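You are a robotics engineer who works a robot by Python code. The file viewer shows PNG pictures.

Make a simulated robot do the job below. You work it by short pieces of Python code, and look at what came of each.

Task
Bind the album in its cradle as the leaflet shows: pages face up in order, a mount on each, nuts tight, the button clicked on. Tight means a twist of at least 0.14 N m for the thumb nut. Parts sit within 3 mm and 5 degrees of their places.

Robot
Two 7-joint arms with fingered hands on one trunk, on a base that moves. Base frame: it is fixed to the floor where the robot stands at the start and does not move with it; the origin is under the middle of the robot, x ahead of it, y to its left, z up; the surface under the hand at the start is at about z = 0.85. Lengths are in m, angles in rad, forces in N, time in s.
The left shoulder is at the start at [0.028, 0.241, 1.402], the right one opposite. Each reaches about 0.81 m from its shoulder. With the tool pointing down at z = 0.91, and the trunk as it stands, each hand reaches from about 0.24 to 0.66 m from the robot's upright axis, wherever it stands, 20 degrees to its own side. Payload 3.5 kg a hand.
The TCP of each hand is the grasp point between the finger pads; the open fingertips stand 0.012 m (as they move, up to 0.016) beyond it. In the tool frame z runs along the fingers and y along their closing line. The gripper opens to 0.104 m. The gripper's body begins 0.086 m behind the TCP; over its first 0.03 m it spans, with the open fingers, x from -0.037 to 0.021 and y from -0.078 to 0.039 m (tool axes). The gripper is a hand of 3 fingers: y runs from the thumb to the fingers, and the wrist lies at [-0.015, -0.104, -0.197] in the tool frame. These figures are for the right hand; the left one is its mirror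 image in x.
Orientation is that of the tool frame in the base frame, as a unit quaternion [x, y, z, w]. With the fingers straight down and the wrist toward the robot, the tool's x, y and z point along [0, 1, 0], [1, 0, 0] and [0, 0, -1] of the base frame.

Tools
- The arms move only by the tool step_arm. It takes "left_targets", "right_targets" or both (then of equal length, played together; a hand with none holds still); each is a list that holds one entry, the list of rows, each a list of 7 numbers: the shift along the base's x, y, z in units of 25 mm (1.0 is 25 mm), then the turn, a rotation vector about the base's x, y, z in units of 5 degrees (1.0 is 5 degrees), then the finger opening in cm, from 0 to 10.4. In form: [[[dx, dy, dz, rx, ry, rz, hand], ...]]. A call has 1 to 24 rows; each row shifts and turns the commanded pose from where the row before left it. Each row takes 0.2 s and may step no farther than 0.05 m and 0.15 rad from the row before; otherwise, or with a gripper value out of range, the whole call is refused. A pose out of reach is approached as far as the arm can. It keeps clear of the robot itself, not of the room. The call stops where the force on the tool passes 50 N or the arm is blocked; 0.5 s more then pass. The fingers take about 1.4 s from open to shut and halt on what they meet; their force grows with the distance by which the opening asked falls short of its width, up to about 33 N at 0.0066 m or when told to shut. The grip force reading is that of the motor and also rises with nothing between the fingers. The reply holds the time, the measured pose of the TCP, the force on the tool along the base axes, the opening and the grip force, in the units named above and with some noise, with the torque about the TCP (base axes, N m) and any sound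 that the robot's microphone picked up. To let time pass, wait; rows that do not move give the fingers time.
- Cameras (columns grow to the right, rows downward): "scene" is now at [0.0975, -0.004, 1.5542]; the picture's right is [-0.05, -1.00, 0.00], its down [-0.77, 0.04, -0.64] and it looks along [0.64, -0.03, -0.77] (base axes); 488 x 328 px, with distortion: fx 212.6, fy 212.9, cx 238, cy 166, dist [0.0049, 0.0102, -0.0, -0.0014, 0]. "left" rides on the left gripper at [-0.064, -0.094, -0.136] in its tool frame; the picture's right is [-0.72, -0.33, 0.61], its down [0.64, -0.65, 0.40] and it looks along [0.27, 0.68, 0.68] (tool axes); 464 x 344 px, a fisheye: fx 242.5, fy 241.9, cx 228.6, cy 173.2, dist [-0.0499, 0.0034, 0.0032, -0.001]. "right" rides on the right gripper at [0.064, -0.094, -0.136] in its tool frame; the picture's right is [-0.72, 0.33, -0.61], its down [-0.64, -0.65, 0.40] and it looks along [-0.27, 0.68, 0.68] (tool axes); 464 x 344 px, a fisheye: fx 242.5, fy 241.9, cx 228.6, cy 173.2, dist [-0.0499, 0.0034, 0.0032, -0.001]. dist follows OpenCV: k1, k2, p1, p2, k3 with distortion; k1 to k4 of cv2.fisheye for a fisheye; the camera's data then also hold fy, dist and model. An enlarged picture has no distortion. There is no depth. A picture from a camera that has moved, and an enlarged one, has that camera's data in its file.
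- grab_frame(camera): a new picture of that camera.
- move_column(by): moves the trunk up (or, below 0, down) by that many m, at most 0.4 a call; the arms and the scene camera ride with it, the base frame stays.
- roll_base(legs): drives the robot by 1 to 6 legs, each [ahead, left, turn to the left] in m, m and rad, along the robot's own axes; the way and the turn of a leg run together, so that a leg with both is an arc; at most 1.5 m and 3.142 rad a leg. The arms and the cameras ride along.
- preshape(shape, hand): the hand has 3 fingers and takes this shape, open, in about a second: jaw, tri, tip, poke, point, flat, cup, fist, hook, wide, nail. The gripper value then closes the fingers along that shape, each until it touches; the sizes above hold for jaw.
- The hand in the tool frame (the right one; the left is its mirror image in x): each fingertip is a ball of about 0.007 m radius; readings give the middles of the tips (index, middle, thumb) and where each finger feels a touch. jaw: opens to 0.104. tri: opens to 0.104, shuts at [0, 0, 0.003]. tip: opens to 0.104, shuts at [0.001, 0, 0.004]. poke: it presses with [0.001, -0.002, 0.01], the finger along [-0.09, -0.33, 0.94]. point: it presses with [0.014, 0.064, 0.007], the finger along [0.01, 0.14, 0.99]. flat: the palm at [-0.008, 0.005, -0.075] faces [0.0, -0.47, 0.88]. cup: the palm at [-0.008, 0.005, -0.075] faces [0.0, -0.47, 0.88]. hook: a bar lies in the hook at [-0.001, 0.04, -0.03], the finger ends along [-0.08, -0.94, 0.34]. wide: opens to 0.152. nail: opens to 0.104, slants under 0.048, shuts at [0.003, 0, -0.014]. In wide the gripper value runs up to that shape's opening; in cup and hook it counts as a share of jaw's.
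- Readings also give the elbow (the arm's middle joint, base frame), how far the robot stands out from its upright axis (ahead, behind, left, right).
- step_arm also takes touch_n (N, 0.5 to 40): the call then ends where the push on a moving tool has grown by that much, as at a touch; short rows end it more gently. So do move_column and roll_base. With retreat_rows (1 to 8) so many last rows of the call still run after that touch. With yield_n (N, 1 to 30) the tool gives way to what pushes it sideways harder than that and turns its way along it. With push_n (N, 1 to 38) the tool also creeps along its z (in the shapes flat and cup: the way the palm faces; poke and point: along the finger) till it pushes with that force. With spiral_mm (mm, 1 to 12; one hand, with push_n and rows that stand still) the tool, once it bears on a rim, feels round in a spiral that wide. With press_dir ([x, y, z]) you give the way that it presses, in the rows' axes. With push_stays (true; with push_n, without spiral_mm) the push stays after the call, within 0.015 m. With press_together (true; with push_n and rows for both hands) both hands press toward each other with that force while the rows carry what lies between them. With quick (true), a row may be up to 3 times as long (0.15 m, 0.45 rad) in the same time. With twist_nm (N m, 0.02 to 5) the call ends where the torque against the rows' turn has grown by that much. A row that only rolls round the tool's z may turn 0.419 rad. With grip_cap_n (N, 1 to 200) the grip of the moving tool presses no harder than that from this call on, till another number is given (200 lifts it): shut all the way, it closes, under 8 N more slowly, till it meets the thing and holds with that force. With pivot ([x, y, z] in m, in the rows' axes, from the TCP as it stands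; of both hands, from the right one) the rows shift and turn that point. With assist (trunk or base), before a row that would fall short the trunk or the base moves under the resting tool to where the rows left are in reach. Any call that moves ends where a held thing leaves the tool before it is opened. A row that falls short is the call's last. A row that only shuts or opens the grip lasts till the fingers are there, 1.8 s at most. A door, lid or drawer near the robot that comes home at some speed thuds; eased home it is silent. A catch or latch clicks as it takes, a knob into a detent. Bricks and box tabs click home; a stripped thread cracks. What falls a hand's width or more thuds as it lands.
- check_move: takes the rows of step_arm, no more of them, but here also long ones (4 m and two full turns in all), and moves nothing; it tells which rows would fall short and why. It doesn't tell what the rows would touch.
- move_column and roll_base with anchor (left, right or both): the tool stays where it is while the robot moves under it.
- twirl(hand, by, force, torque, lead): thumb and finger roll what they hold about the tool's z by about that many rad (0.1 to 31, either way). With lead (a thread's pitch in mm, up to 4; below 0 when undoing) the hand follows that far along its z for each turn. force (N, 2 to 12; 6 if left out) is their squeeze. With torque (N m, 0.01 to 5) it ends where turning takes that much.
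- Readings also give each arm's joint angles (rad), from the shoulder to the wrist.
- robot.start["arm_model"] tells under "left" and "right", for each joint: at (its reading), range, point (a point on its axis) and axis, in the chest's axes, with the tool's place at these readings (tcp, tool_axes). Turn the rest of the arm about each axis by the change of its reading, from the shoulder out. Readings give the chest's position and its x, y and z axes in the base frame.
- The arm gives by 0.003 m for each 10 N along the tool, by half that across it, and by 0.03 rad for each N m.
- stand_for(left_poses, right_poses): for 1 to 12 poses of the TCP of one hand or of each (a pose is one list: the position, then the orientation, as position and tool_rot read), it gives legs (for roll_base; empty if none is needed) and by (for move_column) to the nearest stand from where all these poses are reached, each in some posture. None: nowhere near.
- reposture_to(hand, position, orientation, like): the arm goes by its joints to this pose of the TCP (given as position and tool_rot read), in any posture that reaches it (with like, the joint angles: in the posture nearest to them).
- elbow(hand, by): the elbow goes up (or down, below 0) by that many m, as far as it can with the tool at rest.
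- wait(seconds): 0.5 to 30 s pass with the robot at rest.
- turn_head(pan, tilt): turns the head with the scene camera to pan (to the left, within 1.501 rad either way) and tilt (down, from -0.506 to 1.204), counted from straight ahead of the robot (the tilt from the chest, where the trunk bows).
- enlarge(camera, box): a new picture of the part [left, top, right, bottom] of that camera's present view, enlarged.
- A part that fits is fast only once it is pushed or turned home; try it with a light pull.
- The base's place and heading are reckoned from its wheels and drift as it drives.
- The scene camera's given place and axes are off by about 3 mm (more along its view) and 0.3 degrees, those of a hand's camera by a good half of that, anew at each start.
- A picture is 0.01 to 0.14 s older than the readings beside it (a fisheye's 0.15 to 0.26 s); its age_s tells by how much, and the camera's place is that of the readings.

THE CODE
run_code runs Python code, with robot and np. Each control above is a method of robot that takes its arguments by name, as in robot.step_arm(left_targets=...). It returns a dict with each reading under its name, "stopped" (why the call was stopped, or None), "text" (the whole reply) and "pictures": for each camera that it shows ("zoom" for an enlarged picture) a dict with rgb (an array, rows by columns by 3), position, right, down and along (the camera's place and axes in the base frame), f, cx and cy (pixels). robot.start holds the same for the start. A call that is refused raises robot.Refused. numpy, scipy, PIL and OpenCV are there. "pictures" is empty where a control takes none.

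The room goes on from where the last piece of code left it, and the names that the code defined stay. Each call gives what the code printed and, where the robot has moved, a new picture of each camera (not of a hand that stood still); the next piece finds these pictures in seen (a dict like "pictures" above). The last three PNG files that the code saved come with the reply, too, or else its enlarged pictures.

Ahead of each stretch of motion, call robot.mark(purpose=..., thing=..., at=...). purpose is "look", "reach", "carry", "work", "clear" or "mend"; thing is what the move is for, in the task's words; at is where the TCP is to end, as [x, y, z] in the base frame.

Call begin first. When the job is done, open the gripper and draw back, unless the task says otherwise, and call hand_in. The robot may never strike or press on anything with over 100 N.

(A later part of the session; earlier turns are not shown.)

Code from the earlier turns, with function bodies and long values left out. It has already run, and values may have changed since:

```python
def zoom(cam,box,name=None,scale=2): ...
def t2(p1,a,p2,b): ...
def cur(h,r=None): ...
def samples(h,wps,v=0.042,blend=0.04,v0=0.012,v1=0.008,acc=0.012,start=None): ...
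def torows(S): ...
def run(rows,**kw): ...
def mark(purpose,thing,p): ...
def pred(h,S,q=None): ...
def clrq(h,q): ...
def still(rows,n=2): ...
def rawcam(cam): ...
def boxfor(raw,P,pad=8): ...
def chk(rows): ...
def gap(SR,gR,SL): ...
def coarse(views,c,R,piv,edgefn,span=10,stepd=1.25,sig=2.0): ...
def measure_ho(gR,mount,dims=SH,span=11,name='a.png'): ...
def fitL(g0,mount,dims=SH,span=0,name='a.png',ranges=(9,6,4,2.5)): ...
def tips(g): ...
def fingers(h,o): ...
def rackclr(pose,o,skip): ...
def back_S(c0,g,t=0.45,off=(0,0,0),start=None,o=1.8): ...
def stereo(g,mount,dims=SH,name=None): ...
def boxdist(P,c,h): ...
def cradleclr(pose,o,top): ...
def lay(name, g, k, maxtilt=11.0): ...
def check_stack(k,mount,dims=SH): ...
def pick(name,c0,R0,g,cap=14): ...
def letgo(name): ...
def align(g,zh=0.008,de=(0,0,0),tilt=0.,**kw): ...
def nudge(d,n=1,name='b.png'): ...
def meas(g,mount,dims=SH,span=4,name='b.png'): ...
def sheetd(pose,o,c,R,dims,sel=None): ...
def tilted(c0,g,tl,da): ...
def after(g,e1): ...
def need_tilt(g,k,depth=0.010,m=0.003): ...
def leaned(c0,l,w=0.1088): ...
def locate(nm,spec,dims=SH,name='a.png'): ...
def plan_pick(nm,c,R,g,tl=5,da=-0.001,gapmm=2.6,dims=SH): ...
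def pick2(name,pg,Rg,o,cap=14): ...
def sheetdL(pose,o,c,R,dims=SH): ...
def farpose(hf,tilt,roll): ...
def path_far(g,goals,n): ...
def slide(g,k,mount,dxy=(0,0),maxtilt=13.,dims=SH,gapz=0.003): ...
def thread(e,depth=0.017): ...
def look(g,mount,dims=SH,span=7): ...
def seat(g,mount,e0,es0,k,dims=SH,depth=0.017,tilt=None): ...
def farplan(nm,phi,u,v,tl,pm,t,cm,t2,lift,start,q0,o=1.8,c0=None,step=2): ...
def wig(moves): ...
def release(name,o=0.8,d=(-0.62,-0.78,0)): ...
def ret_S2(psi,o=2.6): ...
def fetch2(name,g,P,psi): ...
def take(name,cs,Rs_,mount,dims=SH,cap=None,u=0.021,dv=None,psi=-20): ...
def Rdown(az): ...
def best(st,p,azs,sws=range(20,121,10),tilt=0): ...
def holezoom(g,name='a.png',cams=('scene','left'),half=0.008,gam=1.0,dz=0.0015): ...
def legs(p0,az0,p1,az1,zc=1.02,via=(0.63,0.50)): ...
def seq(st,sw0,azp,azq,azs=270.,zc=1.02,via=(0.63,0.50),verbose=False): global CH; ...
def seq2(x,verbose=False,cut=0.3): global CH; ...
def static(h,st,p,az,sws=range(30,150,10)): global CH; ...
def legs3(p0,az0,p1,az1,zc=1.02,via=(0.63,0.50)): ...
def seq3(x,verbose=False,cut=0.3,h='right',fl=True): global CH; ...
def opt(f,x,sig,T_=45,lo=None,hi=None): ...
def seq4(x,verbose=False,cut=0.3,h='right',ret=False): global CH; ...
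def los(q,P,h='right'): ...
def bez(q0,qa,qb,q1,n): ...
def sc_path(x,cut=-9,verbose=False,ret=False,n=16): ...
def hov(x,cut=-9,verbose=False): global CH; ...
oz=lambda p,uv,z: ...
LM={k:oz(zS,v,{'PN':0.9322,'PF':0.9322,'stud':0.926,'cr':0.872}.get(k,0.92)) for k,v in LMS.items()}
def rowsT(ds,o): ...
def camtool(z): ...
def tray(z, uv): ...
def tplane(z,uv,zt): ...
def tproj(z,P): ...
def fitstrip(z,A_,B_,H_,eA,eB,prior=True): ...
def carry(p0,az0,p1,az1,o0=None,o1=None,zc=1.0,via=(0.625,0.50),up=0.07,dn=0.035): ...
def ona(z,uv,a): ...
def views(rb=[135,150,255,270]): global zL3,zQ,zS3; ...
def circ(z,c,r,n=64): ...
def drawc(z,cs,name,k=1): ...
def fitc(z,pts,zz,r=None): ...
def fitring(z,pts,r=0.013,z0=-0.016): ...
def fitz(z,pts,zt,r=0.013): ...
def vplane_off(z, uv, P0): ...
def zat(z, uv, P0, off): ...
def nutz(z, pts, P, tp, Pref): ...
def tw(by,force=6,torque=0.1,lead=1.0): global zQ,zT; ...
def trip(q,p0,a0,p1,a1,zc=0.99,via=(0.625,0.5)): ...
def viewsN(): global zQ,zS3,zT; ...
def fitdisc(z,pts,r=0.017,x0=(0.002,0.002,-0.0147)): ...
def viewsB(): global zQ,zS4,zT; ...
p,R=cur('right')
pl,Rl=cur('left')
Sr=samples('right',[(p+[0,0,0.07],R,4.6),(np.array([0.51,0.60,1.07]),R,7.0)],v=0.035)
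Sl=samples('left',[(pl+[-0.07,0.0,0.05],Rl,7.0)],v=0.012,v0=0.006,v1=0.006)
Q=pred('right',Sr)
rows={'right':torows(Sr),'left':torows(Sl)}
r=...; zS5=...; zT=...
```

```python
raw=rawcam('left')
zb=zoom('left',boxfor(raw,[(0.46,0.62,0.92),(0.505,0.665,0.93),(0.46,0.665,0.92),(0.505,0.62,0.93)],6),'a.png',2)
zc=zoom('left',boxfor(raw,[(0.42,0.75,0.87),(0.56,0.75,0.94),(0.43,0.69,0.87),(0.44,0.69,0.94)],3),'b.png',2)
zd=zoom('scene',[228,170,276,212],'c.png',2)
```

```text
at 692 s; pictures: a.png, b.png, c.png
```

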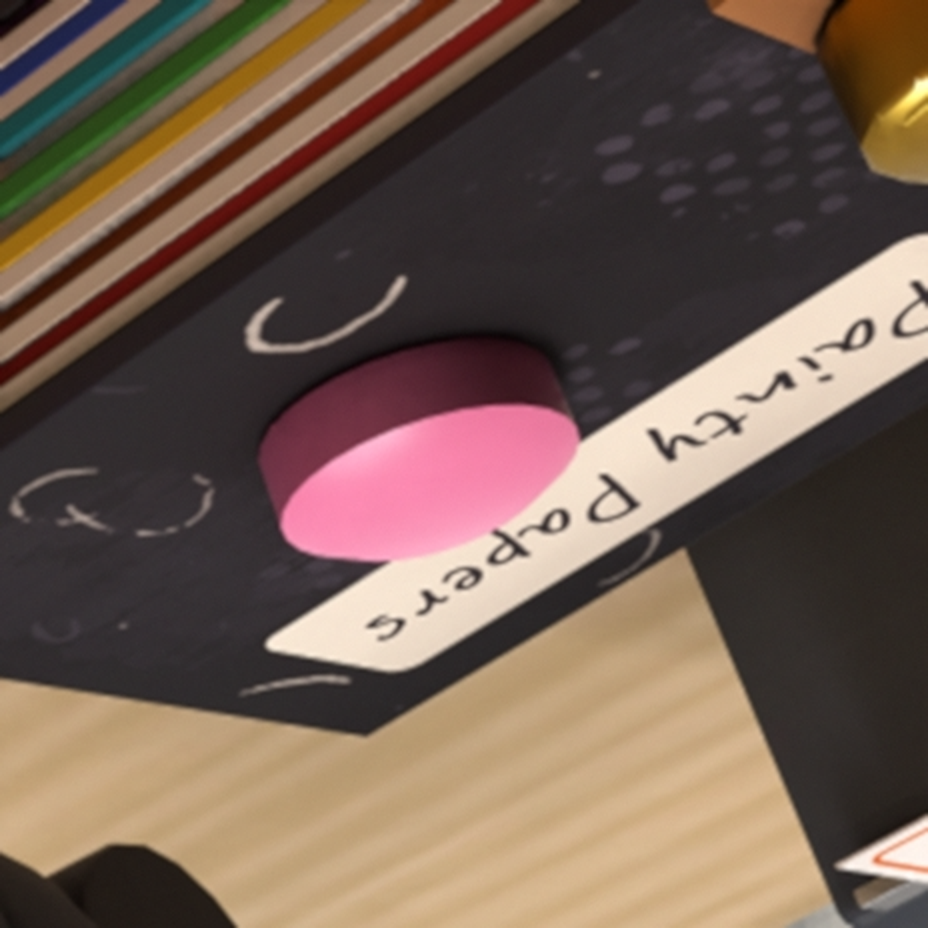

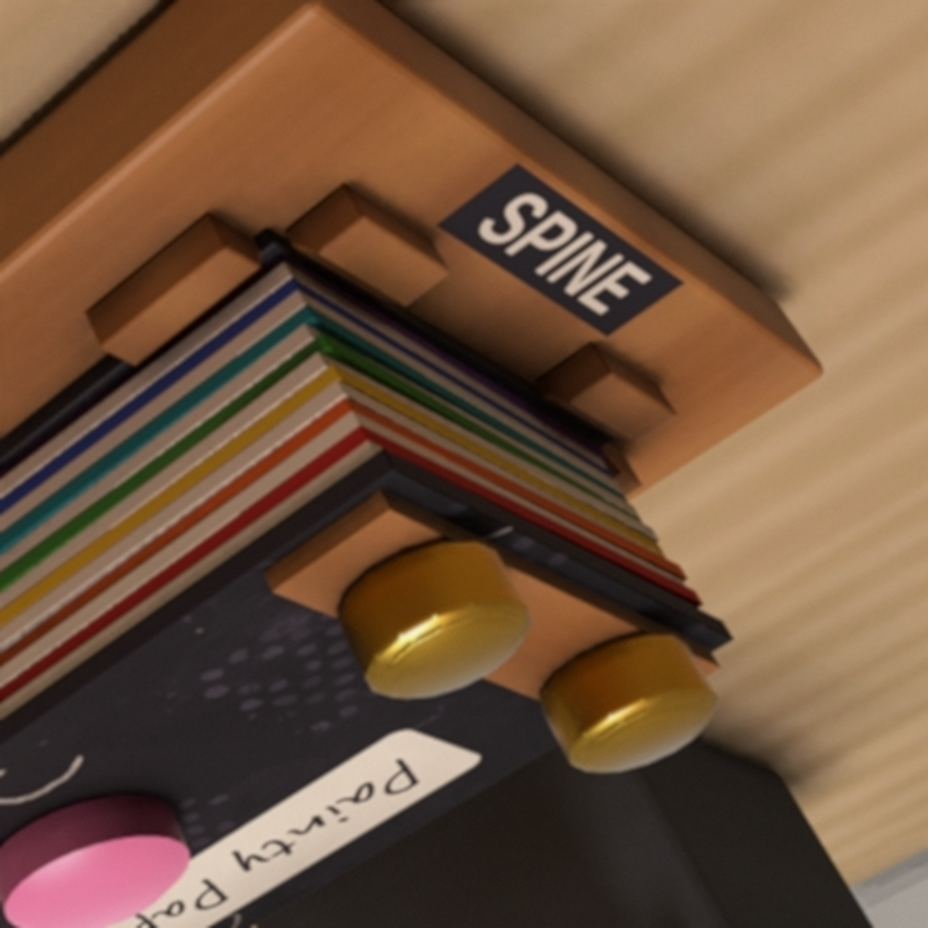

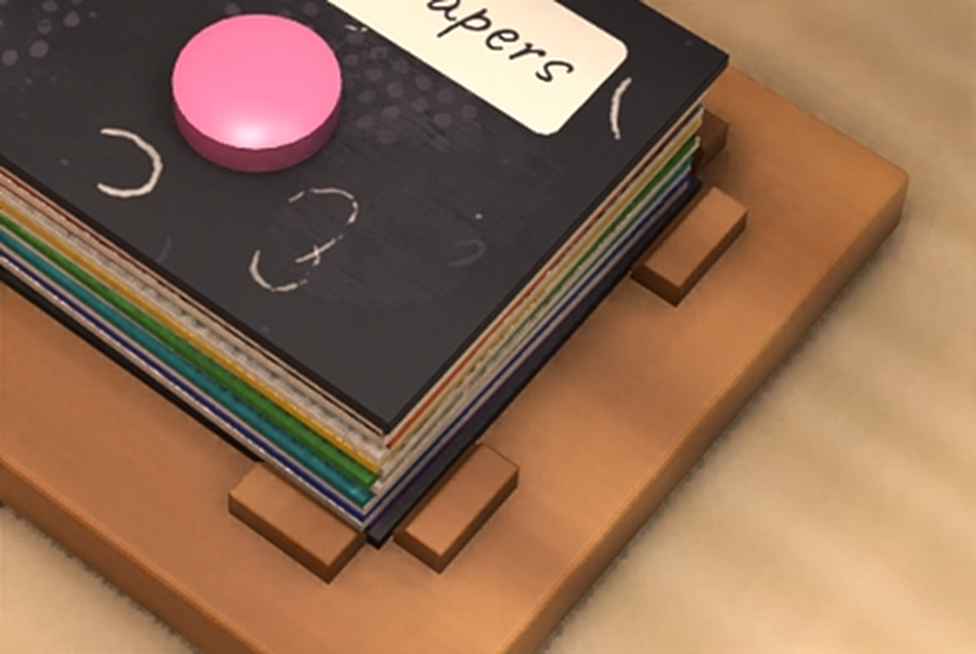

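```python
a=t2(zd,(257,81),zb,(430,483)); c=t2(zd,(102,132),zb,(403,280)); c2=t2(zd,(727,54),zb,(368,735)); print(a,c,c2,'button top over cover mm',1000*(a[0][2]-c[0][2]))
print('cover corners',[oz(zS5,u,0.92) for u in [(234,237),(548,455),(724,270)]],'earlier',LM['c2'],LM['c3'],'cradle corner',oz(zS5,(141,318),0.872),LM['cr'])
```

```text
(array([0.4806, 0.6405, 0.9271]), 0.7) (array([0.4554, 0.6607, 0.9183]), 0.6) (array([0.5544, 0.5746, 0.9179]), 0.9) button top over cover mm 8.757361308587175
cover corners [array([0.437 , 0.7371, 0.92  ]), array([0.4396, 0.573 , 0.92  ]), array([0.5533, 0.5732, 0.92  ])] earlier [0.4378 0.7358 0.92  ] [0.5562 0.5737 0.92  ] cradle corner [0.403  0.7674 0.872 ] [0.4051 0.7677 0.872 ]
at 692 s; pictures: none, as the robot has not moved
```

Request:
hand_in()

```text
Handed in.
```

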